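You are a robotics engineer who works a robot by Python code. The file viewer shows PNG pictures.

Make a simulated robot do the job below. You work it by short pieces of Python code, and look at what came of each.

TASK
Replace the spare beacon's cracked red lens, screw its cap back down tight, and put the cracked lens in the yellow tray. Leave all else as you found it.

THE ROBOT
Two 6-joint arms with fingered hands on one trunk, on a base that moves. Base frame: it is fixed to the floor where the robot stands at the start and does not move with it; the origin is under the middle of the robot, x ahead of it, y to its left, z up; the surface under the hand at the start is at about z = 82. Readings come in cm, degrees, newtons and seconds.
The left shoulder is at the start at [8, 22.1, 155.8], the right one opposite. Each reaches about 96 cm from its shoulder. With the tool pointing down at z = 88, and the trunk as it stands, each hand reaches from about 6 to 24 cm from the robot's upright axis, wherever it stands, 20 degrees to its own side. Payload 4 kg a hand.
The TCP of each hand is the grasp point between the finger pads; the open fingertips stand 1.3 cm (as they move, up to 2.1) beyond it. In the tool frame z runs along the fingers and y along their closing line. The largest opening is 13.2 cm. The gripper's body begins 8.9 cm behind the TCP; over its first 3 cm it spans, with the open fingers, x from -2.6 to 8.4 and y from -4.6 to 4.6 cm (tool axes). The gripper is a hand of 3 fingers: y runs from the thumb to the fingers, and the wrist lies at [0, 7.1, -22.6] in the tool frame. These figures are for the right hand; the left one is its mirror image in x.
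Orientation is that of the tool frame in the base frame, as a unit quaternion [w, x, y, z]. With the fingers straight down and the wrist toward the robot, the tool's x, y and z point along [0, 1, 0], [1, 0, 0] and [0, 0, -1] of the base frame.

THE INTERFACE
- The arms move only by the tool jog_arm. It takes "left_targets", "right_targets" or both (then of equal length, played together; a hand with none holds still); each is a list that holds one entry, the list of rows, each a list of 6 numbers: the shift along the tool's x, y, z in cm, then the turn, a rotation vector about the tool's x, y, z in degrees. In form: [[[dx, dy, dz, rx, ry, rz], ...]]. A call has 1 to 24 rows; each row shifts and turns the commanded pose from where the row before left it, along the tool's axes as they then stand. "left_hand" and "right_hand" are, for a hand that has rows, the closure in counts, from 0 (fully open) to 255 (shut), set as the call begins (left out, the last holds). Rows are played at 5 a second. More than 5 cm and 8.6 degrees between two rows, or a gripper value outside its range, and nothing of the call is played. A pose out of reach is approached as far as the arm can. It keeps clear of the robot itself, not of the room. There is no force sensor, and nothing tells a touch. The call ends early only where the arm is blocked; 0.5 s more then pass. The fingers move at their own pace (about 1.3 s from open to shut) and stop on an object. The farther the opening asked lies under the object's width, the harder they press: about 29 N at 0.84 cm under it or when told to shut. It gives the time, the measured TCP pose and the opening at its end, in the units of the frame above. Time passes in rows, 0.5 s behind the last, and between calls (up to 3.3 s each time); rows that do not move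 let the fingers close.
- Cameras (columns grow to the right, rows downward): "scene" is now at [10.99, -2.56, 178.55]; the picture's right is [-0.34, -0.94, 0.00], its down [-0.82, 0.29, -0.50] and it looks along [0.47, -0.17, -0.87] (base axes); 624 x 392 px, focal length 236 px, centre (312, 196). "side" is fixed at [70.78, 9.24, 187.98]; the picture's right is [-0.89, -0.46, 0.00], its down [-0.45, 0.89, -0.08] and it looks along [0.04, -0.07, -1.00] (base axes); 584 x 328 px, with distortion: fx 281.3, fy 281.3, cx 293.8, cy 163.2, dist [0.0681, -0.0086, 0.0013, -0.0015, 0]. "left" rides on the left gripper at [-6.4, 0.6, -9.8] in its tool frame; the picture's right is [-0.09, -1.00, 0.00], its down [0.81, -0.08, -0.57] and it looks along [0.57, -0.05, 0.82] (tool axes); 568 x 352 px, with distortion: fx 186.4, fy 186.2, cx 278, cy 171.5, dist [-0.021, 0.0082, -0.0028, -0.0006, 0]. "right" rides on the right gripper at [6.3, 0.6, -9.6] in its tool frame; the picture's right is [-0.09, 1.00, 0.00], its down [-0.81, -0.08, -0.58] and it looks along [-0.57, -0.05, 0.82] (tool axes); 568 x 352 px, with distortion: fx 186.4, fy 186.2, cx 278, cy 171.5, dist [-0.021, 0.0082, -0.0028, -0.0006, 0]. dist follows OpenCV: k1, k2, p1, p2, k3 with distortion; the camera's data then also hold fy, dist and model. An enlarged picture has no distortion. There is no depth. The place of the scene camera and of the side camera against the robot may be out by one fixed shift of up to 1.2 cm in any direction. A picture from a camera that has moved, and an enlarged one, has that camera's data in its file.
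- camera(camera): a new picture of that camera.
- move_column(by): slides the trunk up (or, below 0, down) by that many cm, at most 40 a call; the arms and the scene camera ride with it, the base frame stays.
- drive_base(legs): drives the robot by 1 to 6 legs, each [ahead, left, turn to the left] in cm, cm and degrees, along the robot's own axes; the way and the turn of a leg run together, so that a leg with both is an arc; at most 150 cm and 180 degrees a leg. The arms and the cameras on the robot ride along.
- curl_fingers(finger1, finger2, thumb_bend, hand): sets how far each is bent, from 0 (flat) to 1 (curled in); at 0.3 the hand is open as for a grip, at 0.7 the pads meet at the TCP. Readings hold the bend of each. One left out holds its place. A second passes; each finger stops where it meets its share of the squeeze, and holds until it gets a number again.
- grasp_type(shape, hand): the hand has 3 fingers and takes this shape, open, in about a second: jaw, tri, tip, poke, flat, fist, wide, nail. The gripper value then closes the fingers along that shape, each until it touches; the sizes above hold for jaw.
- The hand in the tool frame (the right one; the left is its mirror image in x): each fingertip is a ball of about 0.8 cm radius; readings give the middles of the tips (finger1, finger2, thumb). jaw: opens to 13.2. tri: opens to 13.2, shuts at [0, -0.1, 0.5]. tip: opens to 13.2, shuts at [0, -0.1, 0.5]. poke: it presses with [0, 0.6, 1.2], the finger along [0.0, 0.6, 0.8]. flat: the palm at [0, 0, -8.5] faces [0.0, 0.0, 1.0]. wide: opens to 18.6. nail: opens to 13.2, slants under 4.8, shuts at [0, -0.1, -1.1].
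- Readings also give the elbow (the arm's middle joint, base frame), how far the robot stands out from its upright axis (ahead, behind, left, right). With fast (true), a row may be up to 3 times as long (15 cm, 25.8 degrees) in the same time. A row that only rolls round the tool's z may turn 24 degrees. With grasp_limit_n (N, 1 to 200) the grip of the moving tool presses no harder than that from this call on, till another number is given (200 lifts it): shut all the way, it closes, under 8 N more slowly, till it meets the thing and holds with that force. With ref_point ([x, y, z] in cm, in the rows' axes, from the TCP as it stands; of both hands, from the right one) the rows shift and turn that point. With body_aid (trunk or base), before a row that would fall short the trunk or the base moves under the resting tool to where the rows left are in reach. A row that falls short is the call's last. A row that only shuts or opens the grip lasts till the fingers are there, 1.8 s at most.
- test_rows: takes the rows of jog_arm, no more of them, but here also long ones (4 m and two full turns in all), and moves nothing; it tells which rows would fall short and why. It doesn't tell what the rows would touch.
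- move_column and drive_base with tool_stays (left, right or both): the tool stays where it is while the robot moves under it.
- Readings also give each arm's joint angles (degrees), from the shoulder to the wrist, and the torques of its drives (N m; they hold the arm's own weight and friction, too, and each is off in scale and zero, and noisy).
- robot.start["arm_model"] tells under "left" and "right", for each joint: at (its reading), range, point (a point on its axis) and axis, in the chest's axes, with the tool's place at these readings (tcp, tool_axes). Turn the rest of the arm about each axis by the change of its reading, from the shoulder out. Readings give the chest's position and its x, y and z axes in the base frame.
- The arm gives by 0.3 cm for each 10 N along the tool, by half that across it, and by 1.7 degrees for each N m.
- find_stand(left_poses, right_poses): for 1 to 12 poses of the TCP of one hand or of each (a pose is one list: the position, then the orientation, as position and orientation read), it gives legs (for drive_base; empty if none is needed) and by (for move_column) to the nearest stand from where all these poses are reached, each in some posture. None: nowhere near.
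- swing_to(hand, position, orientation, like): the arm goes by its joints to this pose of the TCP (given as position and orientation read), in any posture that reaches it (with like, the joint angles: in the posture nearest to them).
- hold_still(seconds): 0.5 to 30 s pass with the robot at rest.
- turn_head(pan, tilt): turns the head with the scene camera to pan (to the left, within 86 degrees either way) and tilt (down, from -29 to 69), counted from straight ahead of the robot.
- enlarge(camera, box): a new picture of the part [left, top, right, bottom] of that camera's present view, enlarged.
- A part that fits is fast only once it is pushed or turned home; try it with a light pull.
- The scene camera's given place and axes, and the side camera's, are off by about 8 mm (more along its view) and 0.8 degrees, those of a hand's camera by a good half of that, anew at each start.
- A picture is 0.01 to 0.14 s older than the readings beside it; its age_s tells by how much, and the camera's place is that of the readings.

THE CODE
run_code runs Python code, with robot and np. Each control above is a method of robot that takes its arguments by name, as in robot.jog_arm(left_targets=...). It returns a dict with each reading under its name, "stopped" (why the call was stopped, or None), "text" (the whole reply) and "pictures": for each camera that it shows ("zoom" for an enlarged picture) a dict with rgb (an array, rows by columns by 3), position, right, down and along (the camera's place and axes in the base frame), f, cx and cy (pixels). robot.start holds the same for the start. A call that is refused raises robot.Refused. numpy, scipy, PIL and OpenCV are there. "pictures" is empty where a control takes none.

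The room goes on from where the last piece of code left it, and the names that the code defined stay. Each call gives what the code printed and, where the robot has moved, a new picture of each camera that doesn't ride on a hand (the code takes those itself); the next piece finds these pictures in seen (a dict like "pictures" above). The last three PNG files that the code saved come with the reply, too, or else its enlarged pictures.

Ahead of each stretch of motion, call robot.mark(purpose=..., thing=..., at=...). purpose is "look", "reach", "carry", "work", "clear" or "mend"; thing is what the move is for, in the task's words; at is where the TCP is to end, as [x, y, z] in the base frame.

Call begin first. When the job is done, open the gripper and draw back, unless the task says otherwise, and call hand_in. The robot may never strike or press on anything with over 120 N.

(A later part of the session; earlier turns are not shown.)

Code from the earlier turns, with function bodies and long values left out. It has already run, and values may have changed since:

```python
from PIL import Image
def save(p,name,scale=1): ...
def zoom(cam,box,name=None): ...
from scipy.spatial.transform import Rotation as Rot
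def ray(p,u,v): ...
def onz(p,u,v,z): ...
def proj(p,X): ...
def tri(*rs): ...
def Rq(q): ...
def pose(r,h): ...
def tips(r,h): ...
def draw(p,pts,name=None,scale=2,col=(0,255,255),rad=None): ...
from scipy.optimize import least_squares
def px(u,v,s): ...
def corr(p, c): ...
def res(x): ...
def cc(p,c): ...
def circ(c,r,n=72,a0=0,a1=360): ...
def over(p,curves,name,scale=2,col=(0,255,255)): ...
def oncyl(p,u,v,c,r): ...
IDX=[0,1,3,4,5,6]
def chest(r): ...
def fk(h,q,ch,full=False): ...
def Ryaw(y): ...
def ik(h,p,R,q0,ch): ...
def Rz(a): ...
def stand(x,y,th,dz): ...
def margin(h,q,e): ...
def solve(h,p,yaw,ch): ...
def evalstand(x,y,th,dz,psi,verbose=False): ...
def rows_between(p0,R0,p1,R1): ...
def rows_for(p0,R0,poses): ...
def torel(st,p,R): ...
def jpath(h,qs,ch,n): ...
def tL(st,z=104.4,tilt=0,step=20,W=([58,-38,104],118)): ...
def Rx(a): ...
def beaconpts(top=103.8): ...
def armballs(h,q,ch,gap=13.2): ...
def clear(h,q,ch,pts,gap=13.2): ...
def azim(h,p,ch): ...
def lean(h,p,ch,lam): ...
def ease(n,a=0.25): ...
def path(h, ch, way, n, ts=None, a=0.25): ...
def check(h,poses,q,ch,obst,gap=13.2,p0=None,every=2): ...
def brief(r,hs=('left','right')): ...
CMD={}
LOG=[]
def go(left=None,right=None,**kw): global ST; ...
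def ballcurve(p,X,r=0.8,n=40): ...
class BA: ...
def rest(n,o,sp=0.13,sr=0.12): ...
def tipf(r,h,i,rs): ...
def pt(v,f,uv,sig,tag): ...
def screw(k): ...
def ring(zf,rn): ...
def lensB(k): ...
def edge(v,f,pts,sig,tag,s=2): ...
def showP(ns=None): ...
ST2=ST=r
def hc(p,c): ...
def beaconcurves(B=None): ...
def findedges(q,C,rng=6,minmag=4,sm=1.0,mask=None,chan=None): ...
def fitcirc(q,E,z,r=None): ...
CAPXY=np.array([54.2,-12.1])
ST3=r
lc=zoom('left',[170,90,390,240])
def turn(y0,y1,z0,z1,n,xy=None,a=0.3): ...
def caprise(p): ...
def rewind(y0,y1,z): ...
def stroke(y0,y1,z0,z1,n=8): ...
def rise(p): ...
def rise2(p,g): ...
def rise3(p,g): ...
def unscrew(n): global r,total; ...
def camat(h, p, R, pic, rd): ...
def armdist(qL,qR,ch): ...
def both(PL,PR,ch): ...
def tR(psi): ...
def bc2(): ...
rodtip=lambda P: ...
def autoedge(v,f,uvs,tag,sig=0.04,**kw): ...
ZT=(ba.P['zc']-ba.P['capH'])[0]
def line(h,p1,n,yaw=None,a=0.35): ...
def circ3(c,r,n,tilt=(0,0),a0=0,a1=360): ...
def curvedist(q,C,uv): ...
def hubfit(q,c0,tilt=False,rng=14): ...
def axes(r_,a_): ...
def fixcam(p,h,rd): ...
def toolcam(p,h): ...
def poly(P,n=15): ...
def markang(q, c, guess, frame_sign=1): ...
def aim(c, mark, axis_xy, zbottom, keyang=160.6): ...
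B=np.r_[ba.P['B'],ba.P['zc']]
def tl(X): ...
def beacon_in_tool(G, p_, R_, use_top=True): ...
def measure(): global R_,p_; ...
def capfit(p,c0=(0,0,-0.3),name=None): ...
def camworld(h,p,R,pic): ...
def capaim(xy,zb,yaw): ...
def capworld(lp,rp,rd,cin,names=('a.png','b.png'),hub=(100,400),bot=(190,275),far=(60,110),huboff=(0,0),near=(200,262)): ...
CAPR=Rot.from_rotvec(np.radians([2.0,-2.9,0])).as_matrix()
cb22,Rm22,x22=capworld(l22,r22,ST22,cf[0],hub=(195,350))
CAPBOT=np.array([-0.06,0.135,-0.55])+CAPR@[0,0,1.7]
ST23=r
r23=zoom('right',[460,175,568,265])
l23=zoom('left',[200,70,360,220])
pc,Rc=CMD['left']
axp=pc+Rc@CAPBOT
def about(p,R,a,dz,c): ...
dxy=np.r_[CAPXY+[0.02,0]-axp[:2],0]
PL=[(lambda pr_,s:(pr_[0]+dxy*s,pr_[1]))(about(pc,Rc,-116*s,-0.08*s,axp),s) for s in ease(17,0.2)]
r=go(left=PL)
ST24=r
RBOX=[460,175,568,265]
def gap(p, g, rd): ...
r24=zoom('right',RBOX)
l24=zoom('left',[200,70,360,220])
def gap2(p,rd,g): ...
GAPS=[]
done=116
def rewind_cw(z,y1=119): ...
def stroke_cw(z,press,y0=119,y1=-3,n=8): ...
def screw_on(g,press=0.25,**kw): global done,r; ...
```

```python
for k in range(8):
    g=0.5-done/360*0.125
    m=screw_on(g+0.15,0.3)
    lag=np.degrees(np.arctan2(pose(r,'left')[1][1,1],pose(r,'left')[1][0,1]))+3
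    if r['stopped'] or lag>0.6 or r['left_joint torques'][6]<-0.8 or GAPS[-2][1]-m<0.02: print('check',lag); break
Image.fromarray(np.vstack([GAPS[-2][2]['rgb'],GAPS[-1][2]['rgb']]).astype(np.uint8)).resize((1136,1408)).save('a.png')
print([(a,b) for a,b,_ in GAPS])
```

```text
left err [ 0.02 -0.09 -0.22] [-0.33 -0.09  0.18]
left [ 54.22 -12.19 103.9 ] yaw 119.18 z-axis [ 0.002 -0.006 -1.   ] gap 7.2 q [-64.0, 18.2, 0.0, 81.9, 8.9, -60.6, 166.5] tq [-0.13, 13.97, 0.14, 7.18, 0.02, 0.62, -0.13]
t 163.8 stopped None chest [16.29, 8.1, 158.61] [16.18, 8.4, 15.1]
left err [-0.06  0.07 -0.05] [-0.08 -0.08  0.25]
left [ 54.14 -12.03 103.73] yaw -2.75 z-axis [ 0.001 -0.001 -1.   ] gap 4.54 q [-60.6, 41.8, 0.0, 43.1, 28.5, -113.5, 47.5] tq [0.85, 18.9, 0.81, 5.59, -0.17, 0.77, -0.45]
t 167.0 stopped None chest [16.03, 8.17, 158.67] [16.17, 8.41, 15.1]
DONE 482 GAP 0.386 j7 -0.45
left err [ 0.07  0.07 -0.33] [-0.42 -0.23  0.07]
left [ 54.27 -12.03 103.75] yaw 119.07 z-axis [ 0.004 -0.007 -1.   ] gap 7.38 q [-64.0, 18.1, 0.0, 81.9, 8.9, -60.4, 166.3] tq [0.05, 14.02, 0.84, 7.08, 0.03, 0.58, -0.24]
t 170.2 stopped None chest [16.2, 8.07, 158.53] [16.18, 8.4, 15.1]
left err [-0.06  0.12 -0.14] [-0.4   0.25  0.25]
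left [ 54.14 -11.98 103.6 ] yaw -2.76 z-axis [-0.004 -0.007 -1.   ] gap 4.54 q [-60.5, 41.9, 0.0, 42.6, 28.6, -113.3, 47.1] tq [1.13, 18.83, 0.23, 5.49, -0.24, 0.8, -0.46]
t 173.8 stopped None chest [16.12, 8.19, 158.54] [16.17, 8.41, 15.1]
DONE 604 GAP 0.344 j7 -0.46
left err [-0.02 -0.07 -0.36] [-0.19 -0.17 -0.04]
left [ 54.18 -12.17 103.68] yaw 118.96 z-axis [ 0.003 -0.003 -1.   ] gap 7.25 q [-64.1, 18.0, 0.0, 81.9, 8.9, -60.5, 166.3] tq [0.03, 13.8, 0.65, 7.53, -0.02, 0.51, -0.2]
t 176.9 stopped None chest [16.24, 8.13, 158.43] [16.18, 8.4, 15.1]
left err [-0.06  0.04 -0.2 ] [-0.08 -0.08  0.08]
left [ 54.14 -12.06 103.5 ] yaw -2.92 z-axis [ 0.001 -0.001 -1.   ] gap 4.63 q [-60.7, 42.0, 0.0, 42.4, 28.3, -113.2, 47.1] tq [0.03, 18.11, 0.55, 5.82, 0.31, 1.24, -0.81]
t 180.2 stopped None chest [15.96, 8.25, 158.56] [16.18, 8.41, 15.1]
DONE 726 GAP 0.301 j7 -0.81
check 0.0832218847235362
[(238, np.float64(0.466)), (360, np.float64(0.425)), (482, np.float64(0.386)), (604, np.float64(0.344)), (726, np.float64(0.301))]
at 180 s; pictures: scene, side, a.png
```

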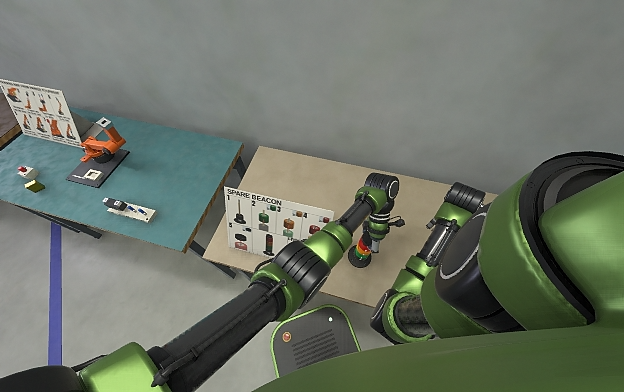

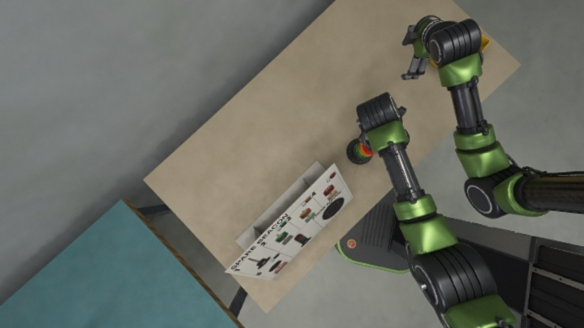

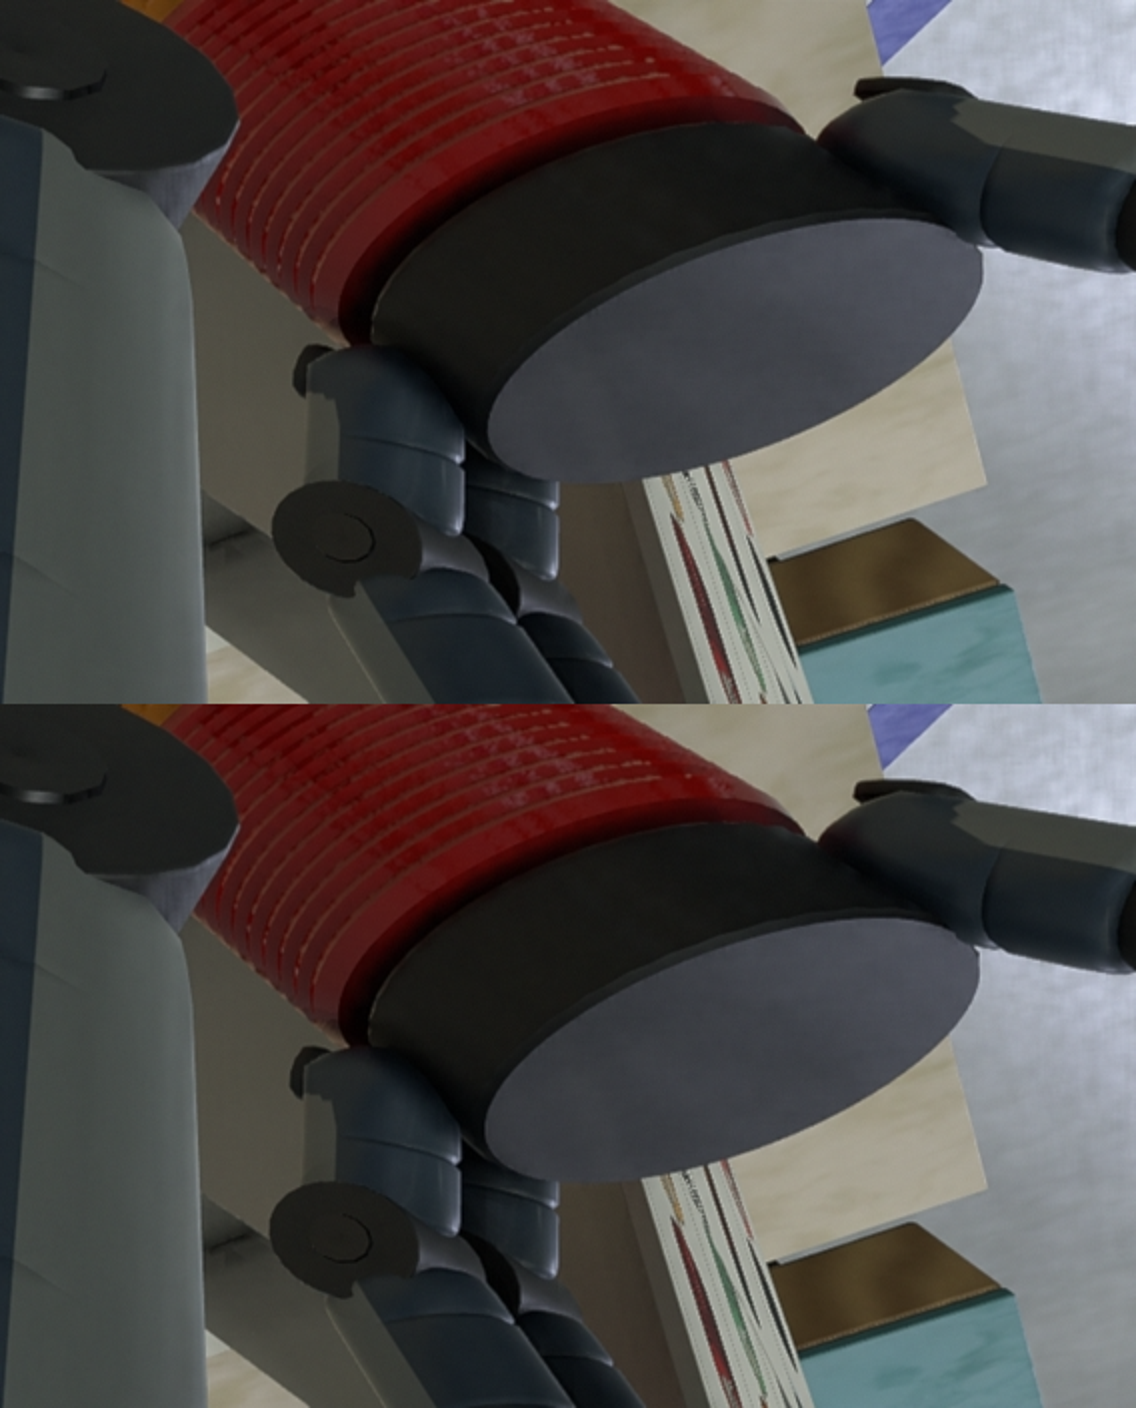

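```python
FREE=np.mean([x['left_joint torques'] for x in LOG if x['left_finger_gap']>7 and x['left_finger_gap']<7.6 and abs(x['left_joint angles'][6]-46.5)<2.5],0); print(FREE)
def wrench(rd,base=FREE):
    q=np.array(rd['left_joint angles'],float); ch=chest(rd); p0,R0=fk('left',q,ch); J=[]
    for i in IDX:
        q2=q.copy(); q2[i]+=0.01; p1,R1=fk('left',q2,ch)
        J.append(np.r_[(p1-p0)/100,Rot.from_matrix(R1@R0.T).as_rotvec()]/np.radians(0.01))
    J=np.array(J); d=(np.array(rd['left_joint torques'])-base)[IDX]; sg=np.array([.4,.5,.35,.04,.08,.04])
    A=np.vstack([J/sg[:,None],np.diag(1/np.array([10,10,10,.3,.3,2]))]); w=np.linalg.lstsq(A,np.r_[d/sg,np.zeros(6)],rcond=None)[0]
    return w.round(2)
for x in LOG[-11::2]: print(wrench(x))
while done<1300:
    g=0.5-done/360*0.125
    m=screw_on(g+0.15,0.25); w=wrench(r); print('wrench',w)
    lag=np.degrees(np.arctan2(pose(r,'left')[1][1,1],pose(r,'left')[1][0,1]))+3
    if r['stopped'] or lag>0.7 or w[5]<-0.6 or GAPS[-2][1]-m<0.02: print('check',lag); break
Image.fromarray(np.vstack([GAPS[-2][2]['rgb'],GAPS[-1][2]['rgb']]).astype(np.uint8)).resize((1136,1408)).save('a.png')
print([(a,float(b)) for a,b,_ in GAPS])
```

```text
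[ 0.256 19.263  0.471  5.885  0.184 -0.177 -0.204]
[ 1.65 -1.27 -6.07 -0.19  0.04 -0.15]
[ 3.25 -1.75 -4.54 -0.07  0.05 -0.06]
[ 2.85 -2.01 -4.11  0.03 -0.03 -0.09]
[ 3.16 -1.99 -4.33 -0.02  0.04 -0.08]
[ 3.59 -1.78 -4.68 -0.05  0.08 -0.1 ]
[ 2.77 -4.01 -6.42 -0.24  0.08 -0.12]
left err [ 0.03  0.14 -0.43] [-0.22 -0.06 -0.04]
left [ 54.23 -11.96 103.57] yaw 118.96 z-axis [ 0.001 -0.004 -1.   ] gap 7.25 q [-64.0, 18.2, 0.0, 81.6, 9.1, -60.4, 166.0] tq [-0.16, 13.68, 0.98, 7.29, 0.03, 0.72, -0.14]
t 183.2 stopped None chest [16.23, 8.06, 158.57] [16.18, 8.4, 15.1]
left err [-0.09  0.11 -0.28] [-0.08 -0.08  0.25]
left [ 54.11 -11.99 103.42] yaw -2.75 z-axis [ 0.001 -0.001 -1.   ] gap 4.6 q [-60.7, 42.3, 0.0, 41.6, 28.2, -112.9, 47.1] tq [0.19, 18.66, 0.67, 6.52, 0.04, 1.26, -0.81]
t 186.4 stopped None chest [15.96, 8.18, 158.6] [16.18, 8.41, 15.1]
DONE 848 GAP 0.262 j7 -0.81
wrench [ 3.41 -3.76 -5.42 -0.17 -0.08 -0.22]
left err [ 0.06  0.   -0.41] [-0.11 -0.03 -0.29]
left [ 54.26 -12.1  103.55] yaw 118.71 z-axis [ 0.001 -0.002 -1.   ] gap 7.44 q [-64.0, 18.4, 0.0, 81.2, 9.1, -60.2, 165.9] tq [0.12, 13.77, 0.37, 7.55, -0.03, 0.71, -0.08]
t 189.6 stopped None chest [16.09, 7.99, 158.59] [16.18, 8.4, 15.1]
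left err [-0.02  0.03 -0.3 ] [-0.25 -0.07  0.16]
left [ 54.18 -12.07 103.36] yaw -2.84 z-axis [ 0.001 -0.004 -1.   ] gap 4.58 q [-60.7, 41.9, 0.0, 42.2, 28.4, -112.7, 47.0] tq [0.23, 18.97, 0.29, 5.95, 0.27, 0.72, -0.53]
t 193.2 stopped None chest [16.02, 8.19, 158.51] [16.18, 8.41, 15.1]
DONE 970 GAP 0.234 j7 -0.53
wrench [ 1.89 -2.54 -3.49 -0.14  0.06 -0.02]
left err [ 0.04 -0.18 -0.47] [-0.08 -0.14  0.07]
left [ 54.24 -12.28 103.44] yaw 119.07 z-axis [ 0.002 -0.001 -1.   ] gap 7.38 q [-64.1, 18.3, 0.0, 81.2, 8.9, -60.1, 166.2] tq [0.16, 13.75, 0.59, 7.66, -0.02, 0.67, -0.11]
t 196.3 stopped None chest [16.12, 8.05, 158.65] [16.18, 8.4, 15.1]
left err [-0.14  0.09 -0.41] [0.   0.16 0.08]
left [ 54.06 -12.01 103.21] yaw -2.92 z-axis [-0.003  0.    -1.   ] gap 4.57 q [-60.6, 42.5, 0.0, 41.0, 28.3, -112.6, 46.8] tq [0.31, 18.96, 0.14, 6.01, 0.19, 1.28, -0.91]
t 199.5 stopped None chest [16.02, 8.25, 158.55] [16.18, 8.41, 15.1]
DONE 1092 GAP 0.181 j7 -0.91
wrench [ 3.8  -4.11 -5.94 -0.22  0.12 -0.26]
left err [ 0.17 -0.05 -0.41] [-0.3  -0.2  -0.04]
left [ 54.37 -12.15 103.46] yaw 118.96 z-axis [ 0.003 -0.005 -1.   ] gap 7.38 q [-63.9, 18.2, 0.0, 81.2, 9.2, -59.9, 166.0] tq [0.59, 13.73, 0.63, 7.24, 0.04, 0.68, -0.12]
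t 202.5 stopped None chest [16.19, 8.1, 158.6] [16.18, 8.4, 15.1]
left err [-0.05  0.   -0.34] [-0.07  0.25  0.08]
left [ 54.15 -12.1  103.24] yaw -2.92 z-axis [-0.004 -0.001 -1.   ] gap 4.49 q [-60.6, 42.5, 0.0, 40.8, 28.2, -112.4, 46.6] tq [0.78, 18.09, 0.67, 5.94, -0.09, 0.79, -0.47]
t 206.2 stopped None chest [16.03, 8.12, 158.6] [16.18, 8.41, 15.1]
DONE 1214 GAP 0.127 j7 -0.47
wrench [ 2.58 -1.68 -4.6  -0.15 -0.03 -0.04]
left err [-0.01  0.05 -0.58] [-0.3  -0.2  -0.15]
left [ 54.19 -12.05 103.25] yaw 118.85 z-axis [ 0.003 -0.005 -1.   ] gap 7.28 q [-64.0, 18.2, 0.0, 81.1, 9.1, -59.8, 165.9] tq [0.51, 13.6, 0.69, 7.04, 0.02, 0.55, -0.17]
t 209.2 stopped None chest [16.17, 7.97, 158.66] [16.18, 8.4, 15.1]
left err [-0.86  2.03 -0.49] [ 1.37 -0.61 17.54]
left [ 53.34 -10.07 103.05] yaw 14.53 z-axis [ 0.007  0.025 -1.   ] gap 2.97 q [-59.2, 34.6, 0.0, 54.9, 34.3, -109.8, 65.0] tq [0.57, 19.24, 0.59, 6.61, 0.43, 0.88, -0.61]
t 213.6 stopped stopped in row 9 (left hand): the arm was blocked; the commanded pose is now the measured one chest [16.13, 8.3, 158.56] [16.19, 8.45, 15.1]
DONE 1336 GAP -0.049 j7 -0.61
wrench [ 2.02 -2.43 -2.65 -0.39  0.03  0.13]
check 17.533136724563278
[(238, 0.466), (360, 0.425), (482, 0.386), (604, 0.344), (726, 0.301), (848, 0.262), (970, 0.234), (1092, 0.181), (1214, 0.127), (1336, -0.049)]
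at 214 s; pictures: scene, side, a.png
```

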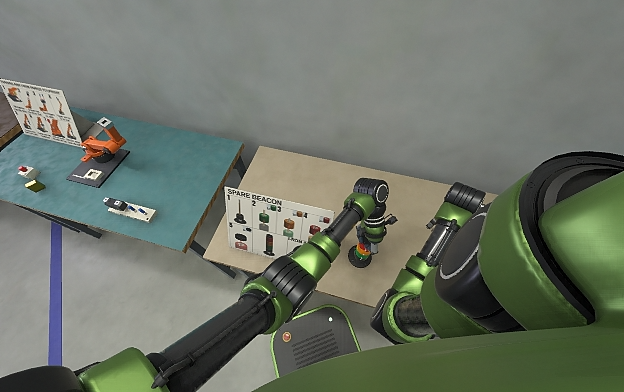

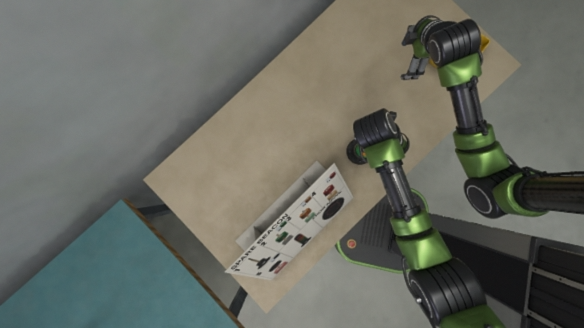

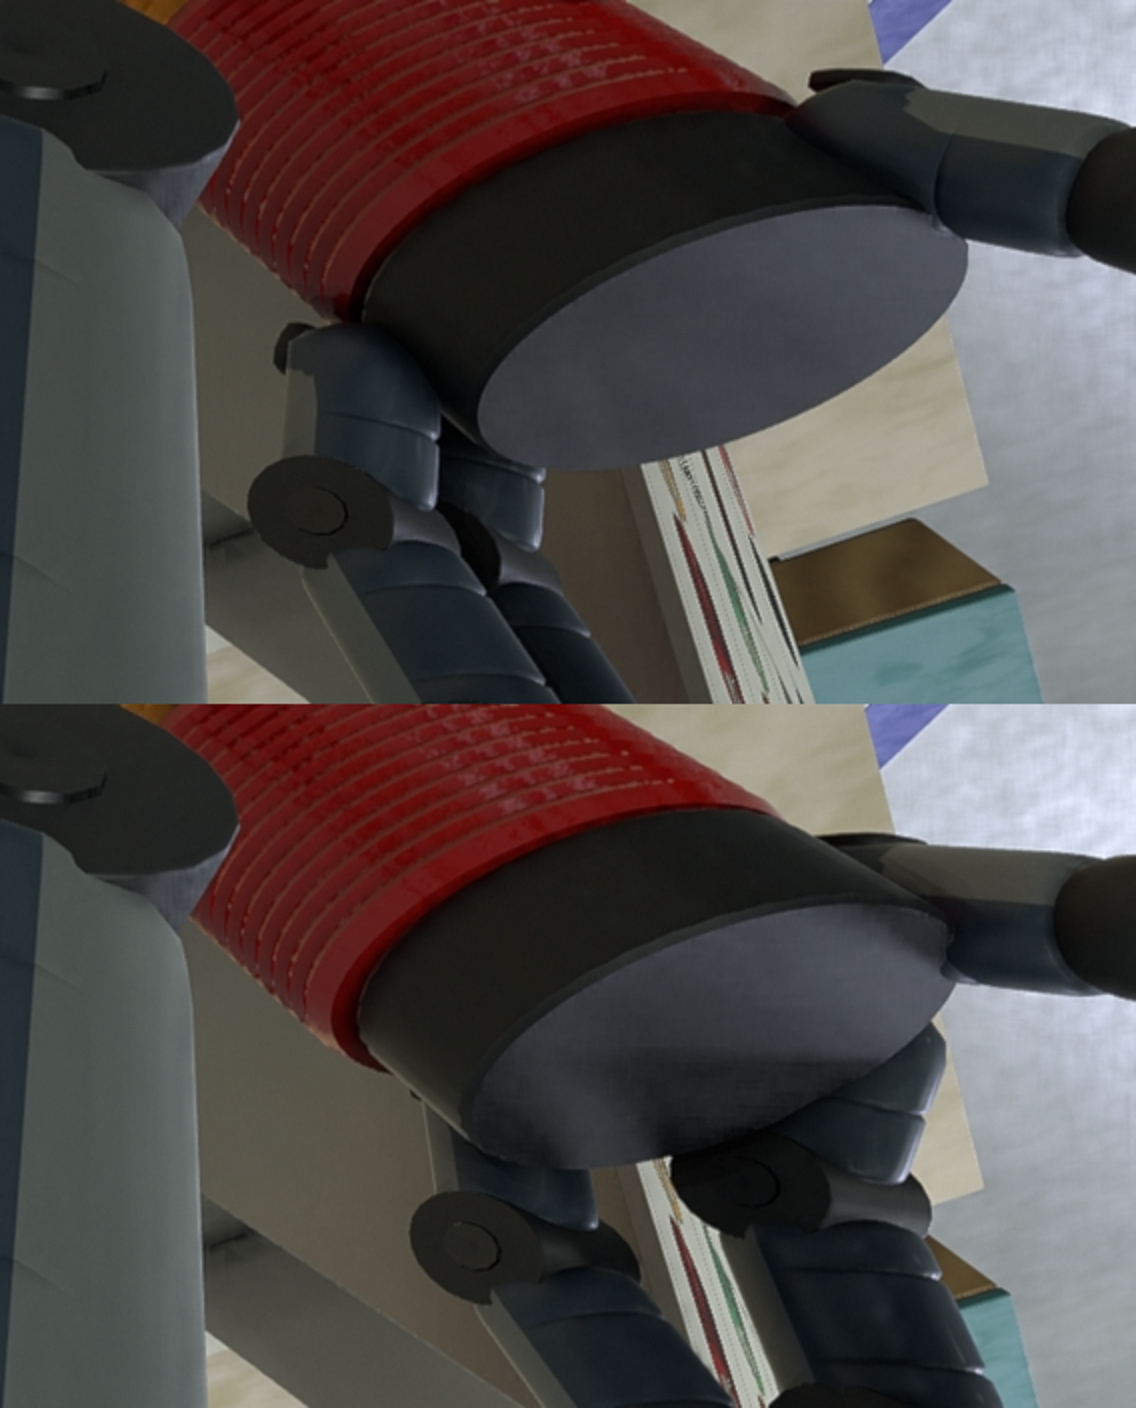

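```python
STb=ST; print(ST['text']); CMD['left']=pose(ST,'left')
lb1=zoom('left',[170,60,390,240]); save(lb1,'a.png',2)
rb1=zoom('right',[480,190,550,235]); save(rb1,'b.png',2)
sb1=zoom('scene',[329,218,409,268]); save(sb1,'c.png',2)
```

```text
t: 213.6
left_position: [53.34, -10.07, 103.05]
left_orientation: [-0.005, 0.612, 0.791, 0.012]
left_finger_gap: 2.97
left_shape: jaw
left_bend: [0.57, 0.74, 0.62]
left_fingertips: [[-1.16, 2.98, 0.52], [1.24, 0.24, -0.13], [0.02, -1.8, 0.11]]
left_joint angles: [-59.2, 34.6, 0.0, 54.9, 34.3, -109.8, 65.0]
left_joint torques: [0.57, 19.24, 0.59, 6.61, 0.43, 0.88, -0.61]
left_elbow: [35.22, 14.77, 129.64]
right_position: [57.76, -37.51, 106.14]
right_orientation: [0.001, -0.265, 0.964, 0.0]
right_finger_gap: 8.16
right_shape: jaw
right_bend: [0.45, 0.45, 0.45]
right_fingertips: [[1.19, 4.89, 0.52], [-1.24, 4.91, 0.51], [0.01, -5.03, 0.38]]
right_joint angles: [55.2, -8.1, 0.0, 117.6, -13.0, -71.4, -160.9]
right_joint torques: [-0.1, 7.49, 0.29, 5.91, -0.3, 0.29, 0.02]
right_elbow: [28.29, -9.75, 120.97]
left joints allow a turn about the tool's z of: [10.0, -110.0]
trunk travel left (down, up): [-83.9, 0.1]
robot x, y, heading: [16.19, 8.45, 15.1]
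stands out: [44.5, 29.0, 32.0, 62.9]
chest position: [16.13, 8.3, 158.56]
chest axes: [[0.9649, 0.2628, -0.0009], [-0.2628, 0.9649, 0.0008], [0.001, -0.0006, 1.0]]
head pan, tilt: [-19.7, 59.8]
stopped in row 9 (left hand): the arm was blocked; the commanded pose is now the measured one
at 214 s; pictures: a.png, b.png, c.png
```

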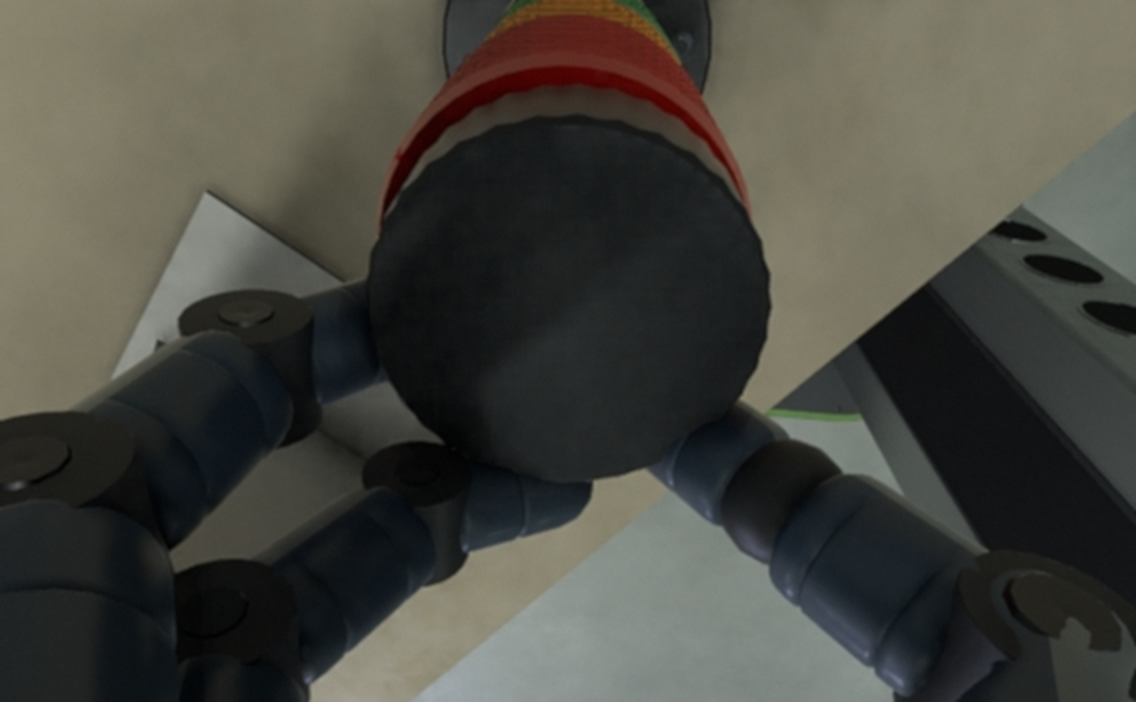

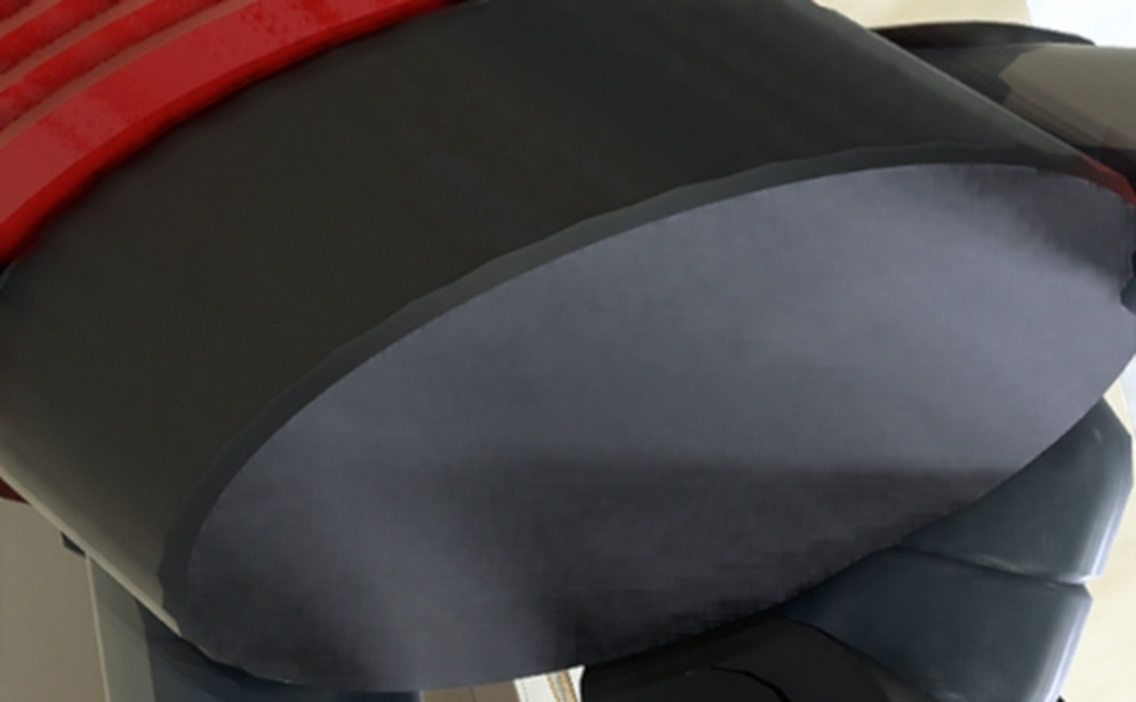

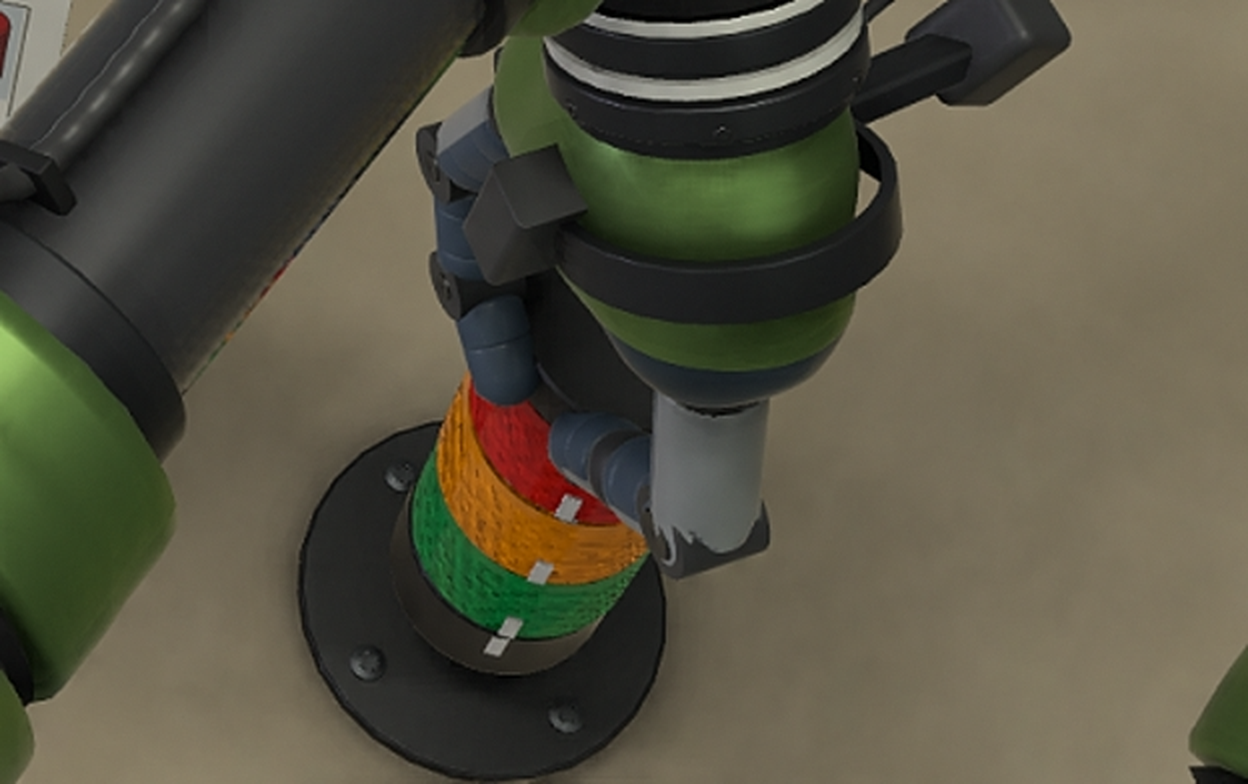

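```python
robot.mark(purpose='mend',thing="the beacon's cap",at=[54.2,-12.1,103.7])
pc,Rc=CMD['left']
P=[CMD['left']]+line('left',[54.2,-12.1,103.9],3,yaw=30)
P+=turn(30,119,103.9,103.9,6,a=0.25)
r=go(left=P,left_hand=98); ST30=r
r30=zoom('right',RBOX); print('gap',gap2(r30,r,0.05)); save(r30,'a.png',2)
l30=zoom('left',[200,90,360,240]); print(capfit(l30,(0,0,-0.2),name='b.png'))
print('reference, first grip',capfit(fixcam(lc,'left',ST3),(0,0,-0.35)))
print(r['left_fingertips'])
```

```text
left err [0.21 0.06 0.08] [0.02 0.36 0.07]
left [ 54.41 -12.04 103.98] yaw 119.07 z-axis [-0.006  0.    -1.   ] gap 8.16 q [-64.0, 18.8, 0.0, 81.4, 9.0, -61.3, 166.5] tq [0.02, 13.95, 0.21, 7.47, 0.04, 0.56, -0.13]
t 217.2 stopped None chest [16.16, 8.14, 158.66] [16.21, 8.67, 15.3]
gap 0.032
(array([0.007, 0.074, 0.046, 0.196, 0.266]), np.float64(0.24), [40, 38, 14])
reference, first grip (array([-0.187, -0.034, -0.567, -0.835,  0.962]), np.float64(0.42), [26, 40, 22])
[[-1.21, 4.99, 0.46], [1.2, 4.93, 0.51], [-0.02, -4.95, 0.45]]
at 217 s; pictures: scene, side, a.png, b.png
```

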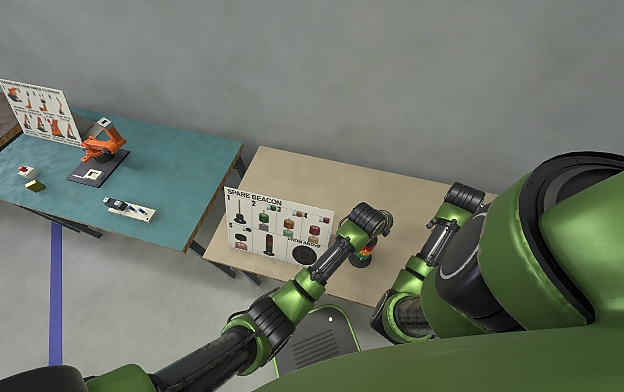

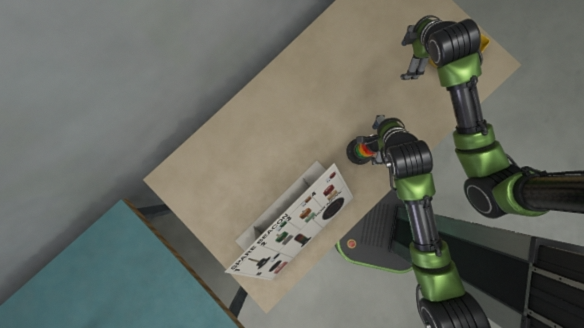

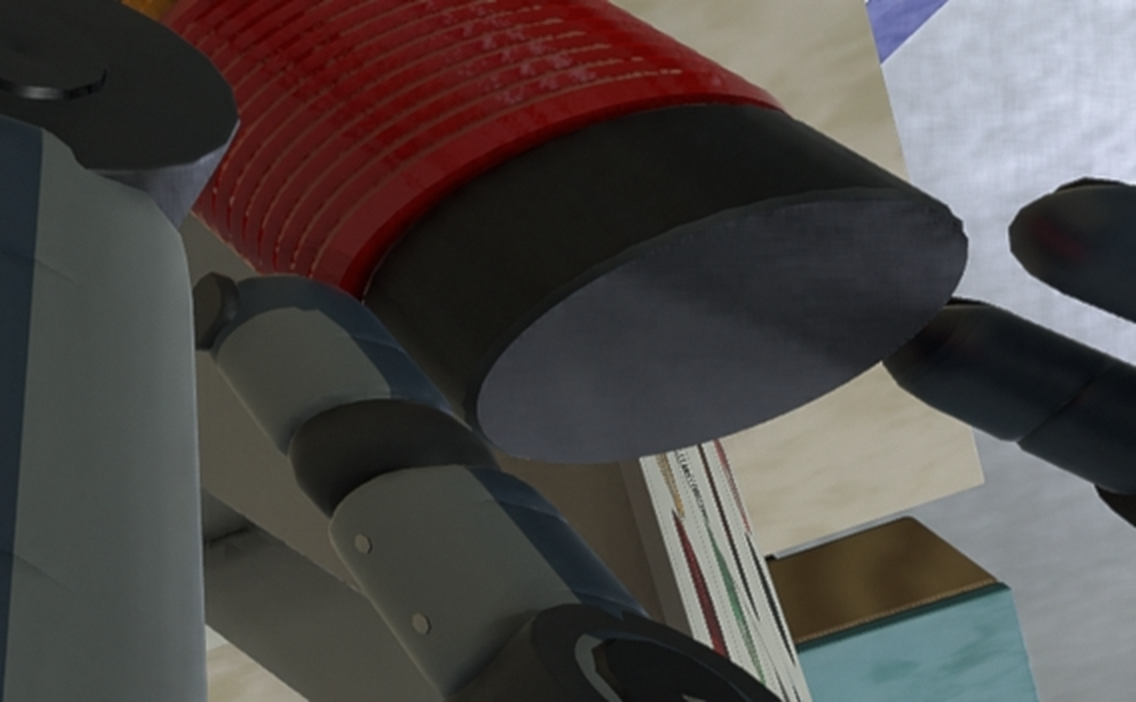

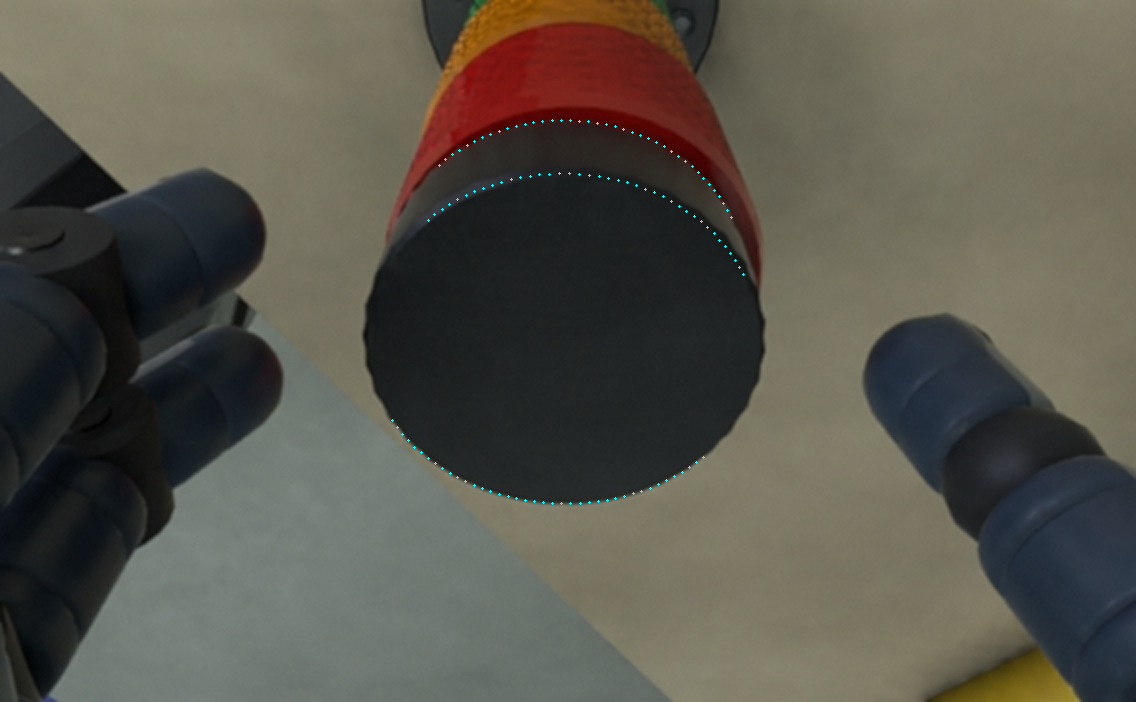

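```python
robot.mark(purpose='work',thing="the beacon's cap",at=[54.2,-12.1,103.7])
pc,Rc=CMD['left']; pg=pc+Rc@np.array([0.0,0.06,0.28]); print(pg)
BASE=np.array([0.1,13.9,0.5,7.35,0.02,0.6,-0.15])
def facet(p):
    # phase of the cap's facets in the hand camera, degrees
    c=capfit(p,(0,0,-0.25))[0]; G=toolcam(p,'left'); Rm=Rot.from_rotvec(np.radians([c[3],c[4],0])); out=[]
    for z,a0,a1,ch in ((1.62,130,235,[1,-1,0]),(0.06,-55,60,None)):
        F=lambda a0,a1,n:c[:3]+Rm.apply(circ([0,0,z],2.68,n,a0,a1))
        E=findedges(G,F(a0,a1,160),rng=3,minmag=3,chan=ch,sm=0.7); d=curvedist(G,F(a0-20,a1+20,400),E)
        U=proj(G,F(a0-20,a1+20,2000)); A=np.linspace(a0-20,a1+20,2000)[np.argmin(((E[:,None]-U[None])**2).sum(2),1)]
        d=d-np.polyval(np.polyfit(A,d,4),A); N=np.arange(20,50); amp=np.array([np.mean(d*np.exp(1j*n*np.radians(A))) for n in N])
        i=np.argmax(abs(amp)); j=list(N).index(NF) if 'NF' in globals() else i
        out.append((int(N[i]),round(abs(amp[i]),2),round(np.degrees(np.angle(amp[j]))/N[j],2)))
    return c,out
r=go(left=[(pg,Rc)]); r=go(left=[(pg,Rc)],left_hand=255); print(r['left_fingertips'],wrench(r,BASE))
f0=zoom('left',[215,105,345,215]); print(facet(f0))
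r=go(left=[(pg,Ryaw(116.5)),(pg,Ryaw(114))]); print(r['left_fingertips'],wrench(r,BASE))
f1=zoom('left',[215,105,345,215]); print(facet(f1))
Image.fromarray(np.vstack([f0['rgb'],f1['rgb']]).astype(np.uint8)).resize((1136,1408)).save('a.png')
```

```text
[ 54.171 -12.048 103.62 ]
left err [0.03 0.02 0.03] [0.05 0.25 0.07]
left [ 54.2  -12.03 103.65] yaw 119.07 z-axis [-0.004  0.001 -1.   ] gap 8.16 q [-64.1, 18.6, 0.0, 81.2, 9.0, -60.9, 166.3] tq [0.36, 13.54, 0.82, 7.53, 0.08, 0.67, -0.16]
t 218.0 stopped None chest [16.16, 8.15, 158.66] [16.21, 8.67, 15.2]
left err [0.05 0.01 0.03] [0.28 0.31 0.07]
left [ 54.22 -12.04 103.65] yaw 119.07 z-axis [-0.005  0.005 -1.   ] gap 4.54 q [-64.1, 18.7, 0.0, 81.1, 8.9, -61.0, 166.4] tq [0.28, 14.11, 0.67, 6.93, 0.02, 0.36, -0.15]
t 220.1 stopped None chest [16.22, 8.11, 158.61] [16.21, 8.66, 15.2]
[[-1.21, 2.98, 0.5], [1.26, 3.09, 0.5], [0.07, -3.12, 0.26]] [ 0.22  0.24  0.09  0.12  0.19 -0.05]
(array([-0.055,  0.027, -0.339,  0.403,  0.305]), [(36, np.float64(0.31), np.float64(1.98)), (36, np.float64(0.07), np.float64(1.27))])
left err [0.04 0.02 0.02] [0.11 0.61 0.37]
left [ 54.21 -12.03 103.64] yaw 114.37 z-axis [-0.011  0.002 -1.   ] gap 4.55 q [-63.4, 19.0, 0.0, 80.6, 12.9, -61.9, 160.5] tq [0.99, 16.02, 0.78, 7.6, 0.11, 0.41, -0.25]
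t 221.0 stopped None chest [16.19, 8.13, 158.61] [16.21, 8.67, 15.2]
[[-1.21, 2.98, 0.5], [1.21, 2.99, 0.5], [0.07, -3.12, 0.26]] [ 1.6   0.59  2.5   0.08  0.55 -0.32]
(array([-0.051,  0.011, -0.335,  0.489,  0.241]), [(36, np.float64(0.29), np.float64(1.91)), (36, np.float64(0.06), np.float64(1.18))])
at 221 s; pictures: scene, side, a.png
```

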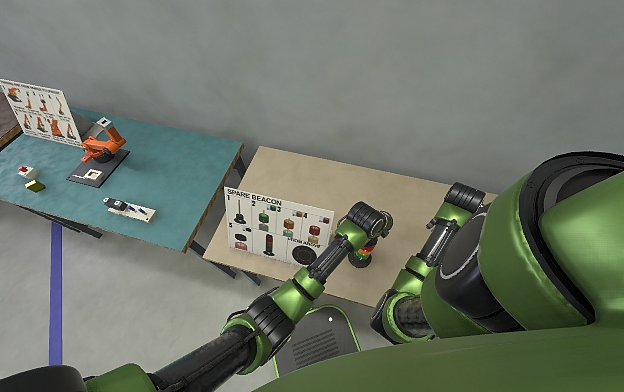

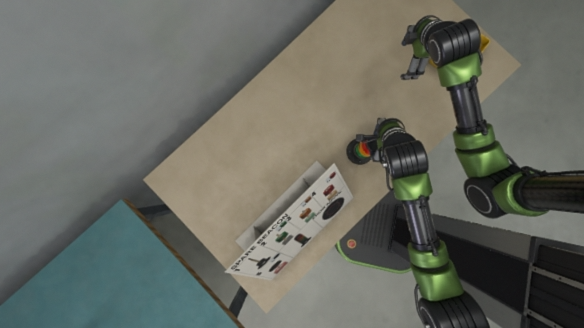

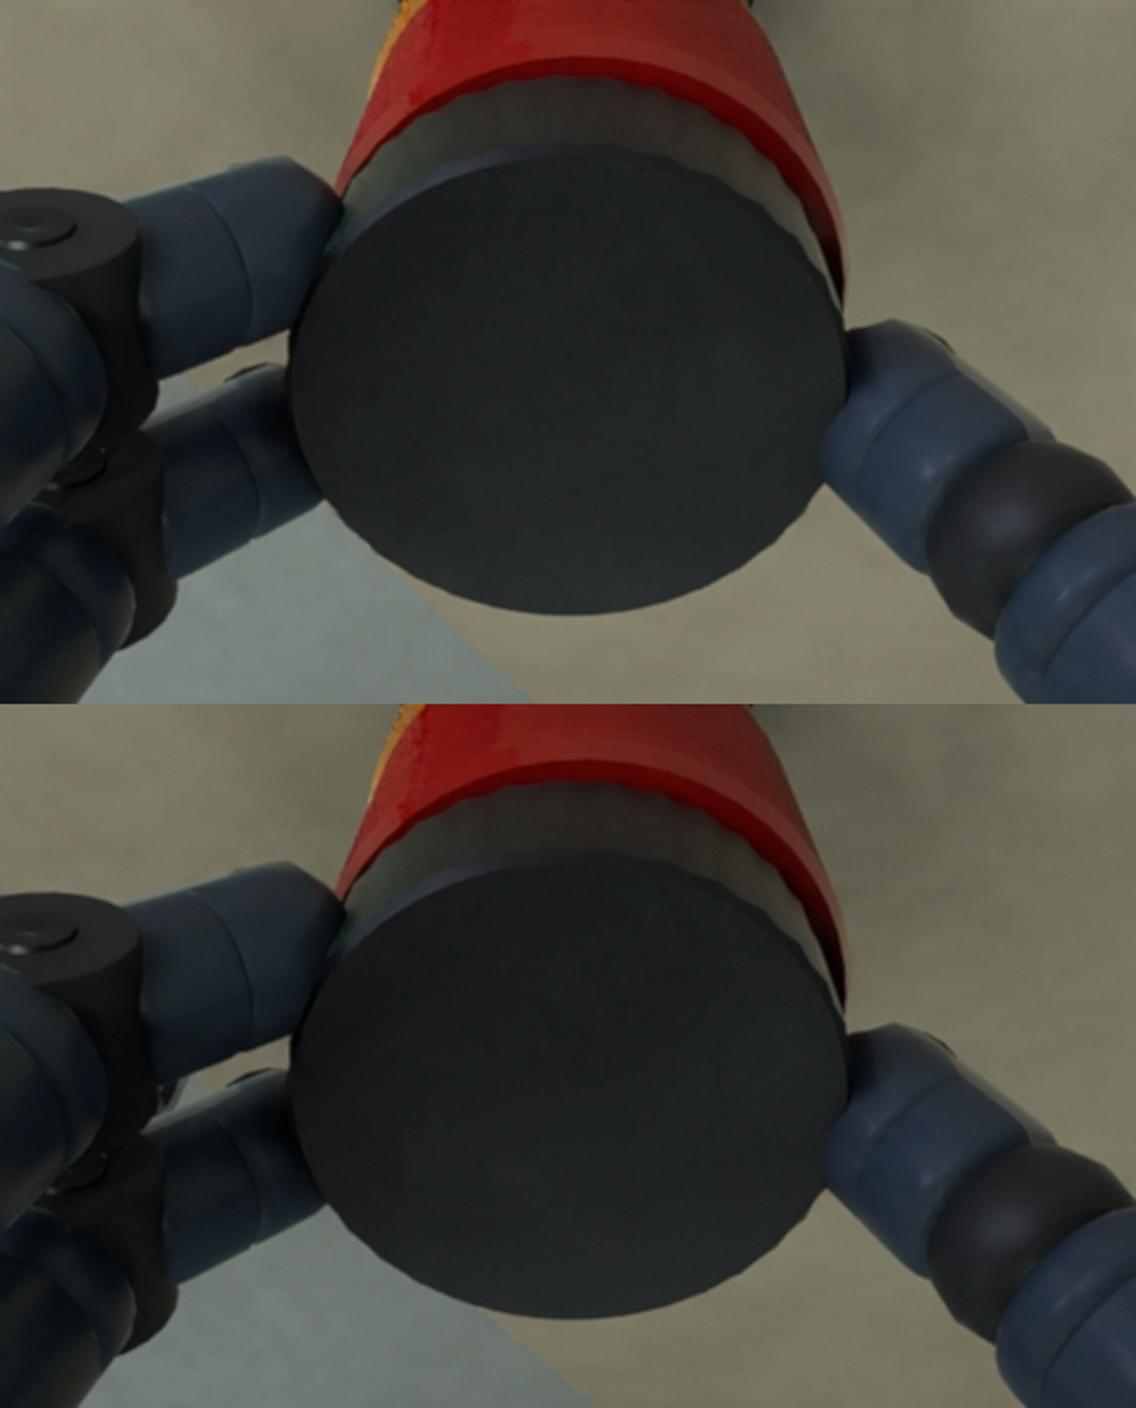

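```python
NF=36; yaw=114.; HIST=[]
def base_at(y): return np.array([np.interp(y,[-4,50,119],v) for v in zip(FREE,[0.6,17.6,0.5,6.4,0.31,0.29,-0.12],BASE)])
def step(d):
    global yaw,r
    n=max(1,int(np.ceil(d/5))); P=[(pg,Ryaw(yaw-d*(i+1)/n)) for i in range(n)]; yaw-=d
    r=go(left=P); R=pose(r,'left')[1]; lag=np.degrees(np.arctan2(R[1,1],R[0,1]))-yaw
    w=wrench(r,base_at(yaw)); c,fz=facet(zoom('left',[215,105,345,215]))
    HIST.append((yaw,round(lag,2),w[5],fz[0][2],c[:3])); print('>>> yaw',yaw,'lag %.2f'%lag,'wrench',w,'facet',fz[0],'cap',c[:3]); return lag,w,fz[0][2],c
ph=1.91
for k in range(8):
    lag,w,p2,c=step(13); slip=(p2-ph+5)%10-5; ph=p2
    if r['stopped'] or lag>0.8 or w[5]<-0.55 or abs(slip)>0.7 or np.abs(c[:2]).max()>0.25: break
rz=zoom('right',RBOX); print('gap',gap2(rz,r,0.0)); save(rz,'a.png',2)
```

```text
left err [0.03 0.02 0.02] [0.05 0.7  0.36]
left [ 54.2  -12.03 103.64] yaw 101.36 z-axis [-0.012  0.001 -1.   ] gap 4.55 q [-61.7, 20.0, 0.0, 79.0, 22.4, -65.5, 144.9] tq [1.51, 17.07, 0.47, 8.52, 0.02, 0.8, -0.46]
t 222.0 stopped None chest [16.18, 8.16, 158.61] [16.21, 8.67, 15.2]
>>> yaw 101.0 lag 0.36 wrench [ 2.25  1.04  3.14 -0.22  0.21 -0.33] facet (36, np.float64(0.27), np.float64(1.86)) cap [-0.043  0.013 -0.334]
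left err [0.01 0.02 0.02] [0.24 0.34 0.4 ]
left [ 54.18 -12.03 103.64] yaw 88.40 z-axis [-0.006  0.004 -1.   ] gap 4.55 q [-60.4, 21.6, 0.0, 76.6, 29.6, -71.0, 130.9] tq [2.0, 17.47, 0.83, 8.16, -0.05, 0.72, -0.54]
t 223.1 stopped None chest [16.25, 8.06, 158.52] [16.21, 8.66, 15.2]
>>> yaw 88.0 lag 0.40 wrench [ 2.84  1.41  2.48 -0.27  0.19 -0.34] facet (36, np.float64(0.25), np.float64(2.18)) cap [-0.037  0.005 -0.334]
left err [-0.03 -0.04 -0.03] [0.19 0.55 0.41]
left [ 54.14 -12.09 103.59] yaw 75.41 z-axis [-0.01   0.003 -1.   ] gap 4.55 q [-59.3, 23.9, 0.0, 73.2, 35.3, -77.5, 117.9] tq [1.65, 17.68, 0.69, 7.91, 0.06, 0.5, -0.38]
t 224.3 stopped None chest [16.27, 8.1, 158.52] [16.21, 8.67, 15.3]
>>> yaw 75.0 lag 0.41 wrench [ 1.64  1.53  2.56 -0.2   0.06 -0.19] facet (37, np.float64(0.27), np.float64(2.17)) cap [-0.041 -0.007 -0.374]
left err [-0.05 -0.02 -0.04] [-0.    0.47  0.09]
left [ 54.12 -12.07 103.58] yaw 62.10 z-axis [-0.008 -0.    -1.   ] gap 4.55 q [-58.7, 26.5, 0.0, 69.1, 38.8, -84.6, 105.7] tq [1.83, 18.36, 0.45, 7.38, 0.21, 0.32, -0.37]
t 225.4 stopped None chest [16.27, 8.09, 158.52] [16.21, 8.67, 15.3]
>>> yaw 62.0 lag 0.10 wrench [ 1.86  1.46  2.17 -0.23  0.2  -0.26] facet (36, np.float64(0.31), np.float64(1.73)) cap [-0.04  -0.004 -0.332]
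left err [-0.05 -0.01 -0.04] [0.01 0.36 0.25]
left [ 54.12 -12.06 103.58] yaw 49.25 z-axis [-0.006  0.    -1.   ] gap 4.55 q [-58.4, 29.4, 0.0, 64.4, 40.2, -91.4, 94.4] tq [2.75, 19.89, 0.63, 8.56, 0.11, 0.63, -0.58]
t 226.6 stopped None chest [16.2, 8.1, 158.52] [16.21, 8.67, 15.2]
>>> yaw 49.0 lag 0.25 wrench [ 3.25  1.86  3.5  -0.46  0.02 -0.21] facet (36, np.float64(0.26), np.float64(1.6)) cap [-0.032 -0.003 -0.346]
left err [-0.06 -0.01 -0.05] [0.26 0.25 0.61]
left [ 54.11 -12.06 103.57] yaw 36.61 z-axis [-0.004  0.004 -1.   ] gap 4.55 q [-58.6, 32.4, 0.0, 59.3, 39.7, -97.9, 83.5] tq [1.67, 20.73, 0.97, 8.15, 0.1, 0.79, -0.68]
t 227.7 stopped None chest [16.14, 8.17, 158.61] [16.21, 8.67, 15.3]
>>> yaw 36.0 lag 0.61 wrench [ 3.59 -0.74  2.06 -0.19 -0.04 -0.23] facet (36, np.float64(0.27), np.float64(2.03)) cap [-0.03  -0.02  -0.335]
left err [-0.06 -0.03 -0.16] [0.22 0.54 0.26]
left [ 54.11 -12.08 103.46] yaw 23.26 z-axis [-0.009  0.004 -1.   ] gap 4.59 q [-58.9, 36.0, 0.0, 53.2, 37.8, -104.2, 71.7] tq [2.23, 21.19, 0.18, 8.03, -0.17, 0.32, -0.4]
t 228.8 stopped None chest [16.15, 8.13, 158.61] [16.21, 8.67, 15.2]
>>> yaw 23.0 lag 0.26 wrench [ 3.48  1.02  3.4  -0.13 -0.03 -0.15] facet (36, np.float64(0.28), np.float64(1.83)) cap [-0.043 -0.046 -0.32 ]
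left err [-0.06 -0.01 -0.16] [-0.03  0.32  0.46]
left [ 54.11 -12.06 103.46] yaw 10.46 z-axis [-0.006 -0.001 -1.   ] gap 4.59 q [-59.7, 39.0, 0.0, 47.8, 34.0, -109.3, 59.8] tq [1.9, 21.11, 1.01, 7.12, -0.12, 0.21, -0.27]
t 230.0 stopped None chest [16.14, 8.14, 158.61] [16.21, 8.67, 15.3]
>>> yaw 10.0 lag 0.46 wrench [ 3.13  0.45  2.11 -0.07  0.08 -0.05] facet (36, np.float64(0.3), np.float64(2.23)) cap [-0.049 -0.054 -0.356]
gap -0.055
at 230 s; pictures: scene, side, a.png
```

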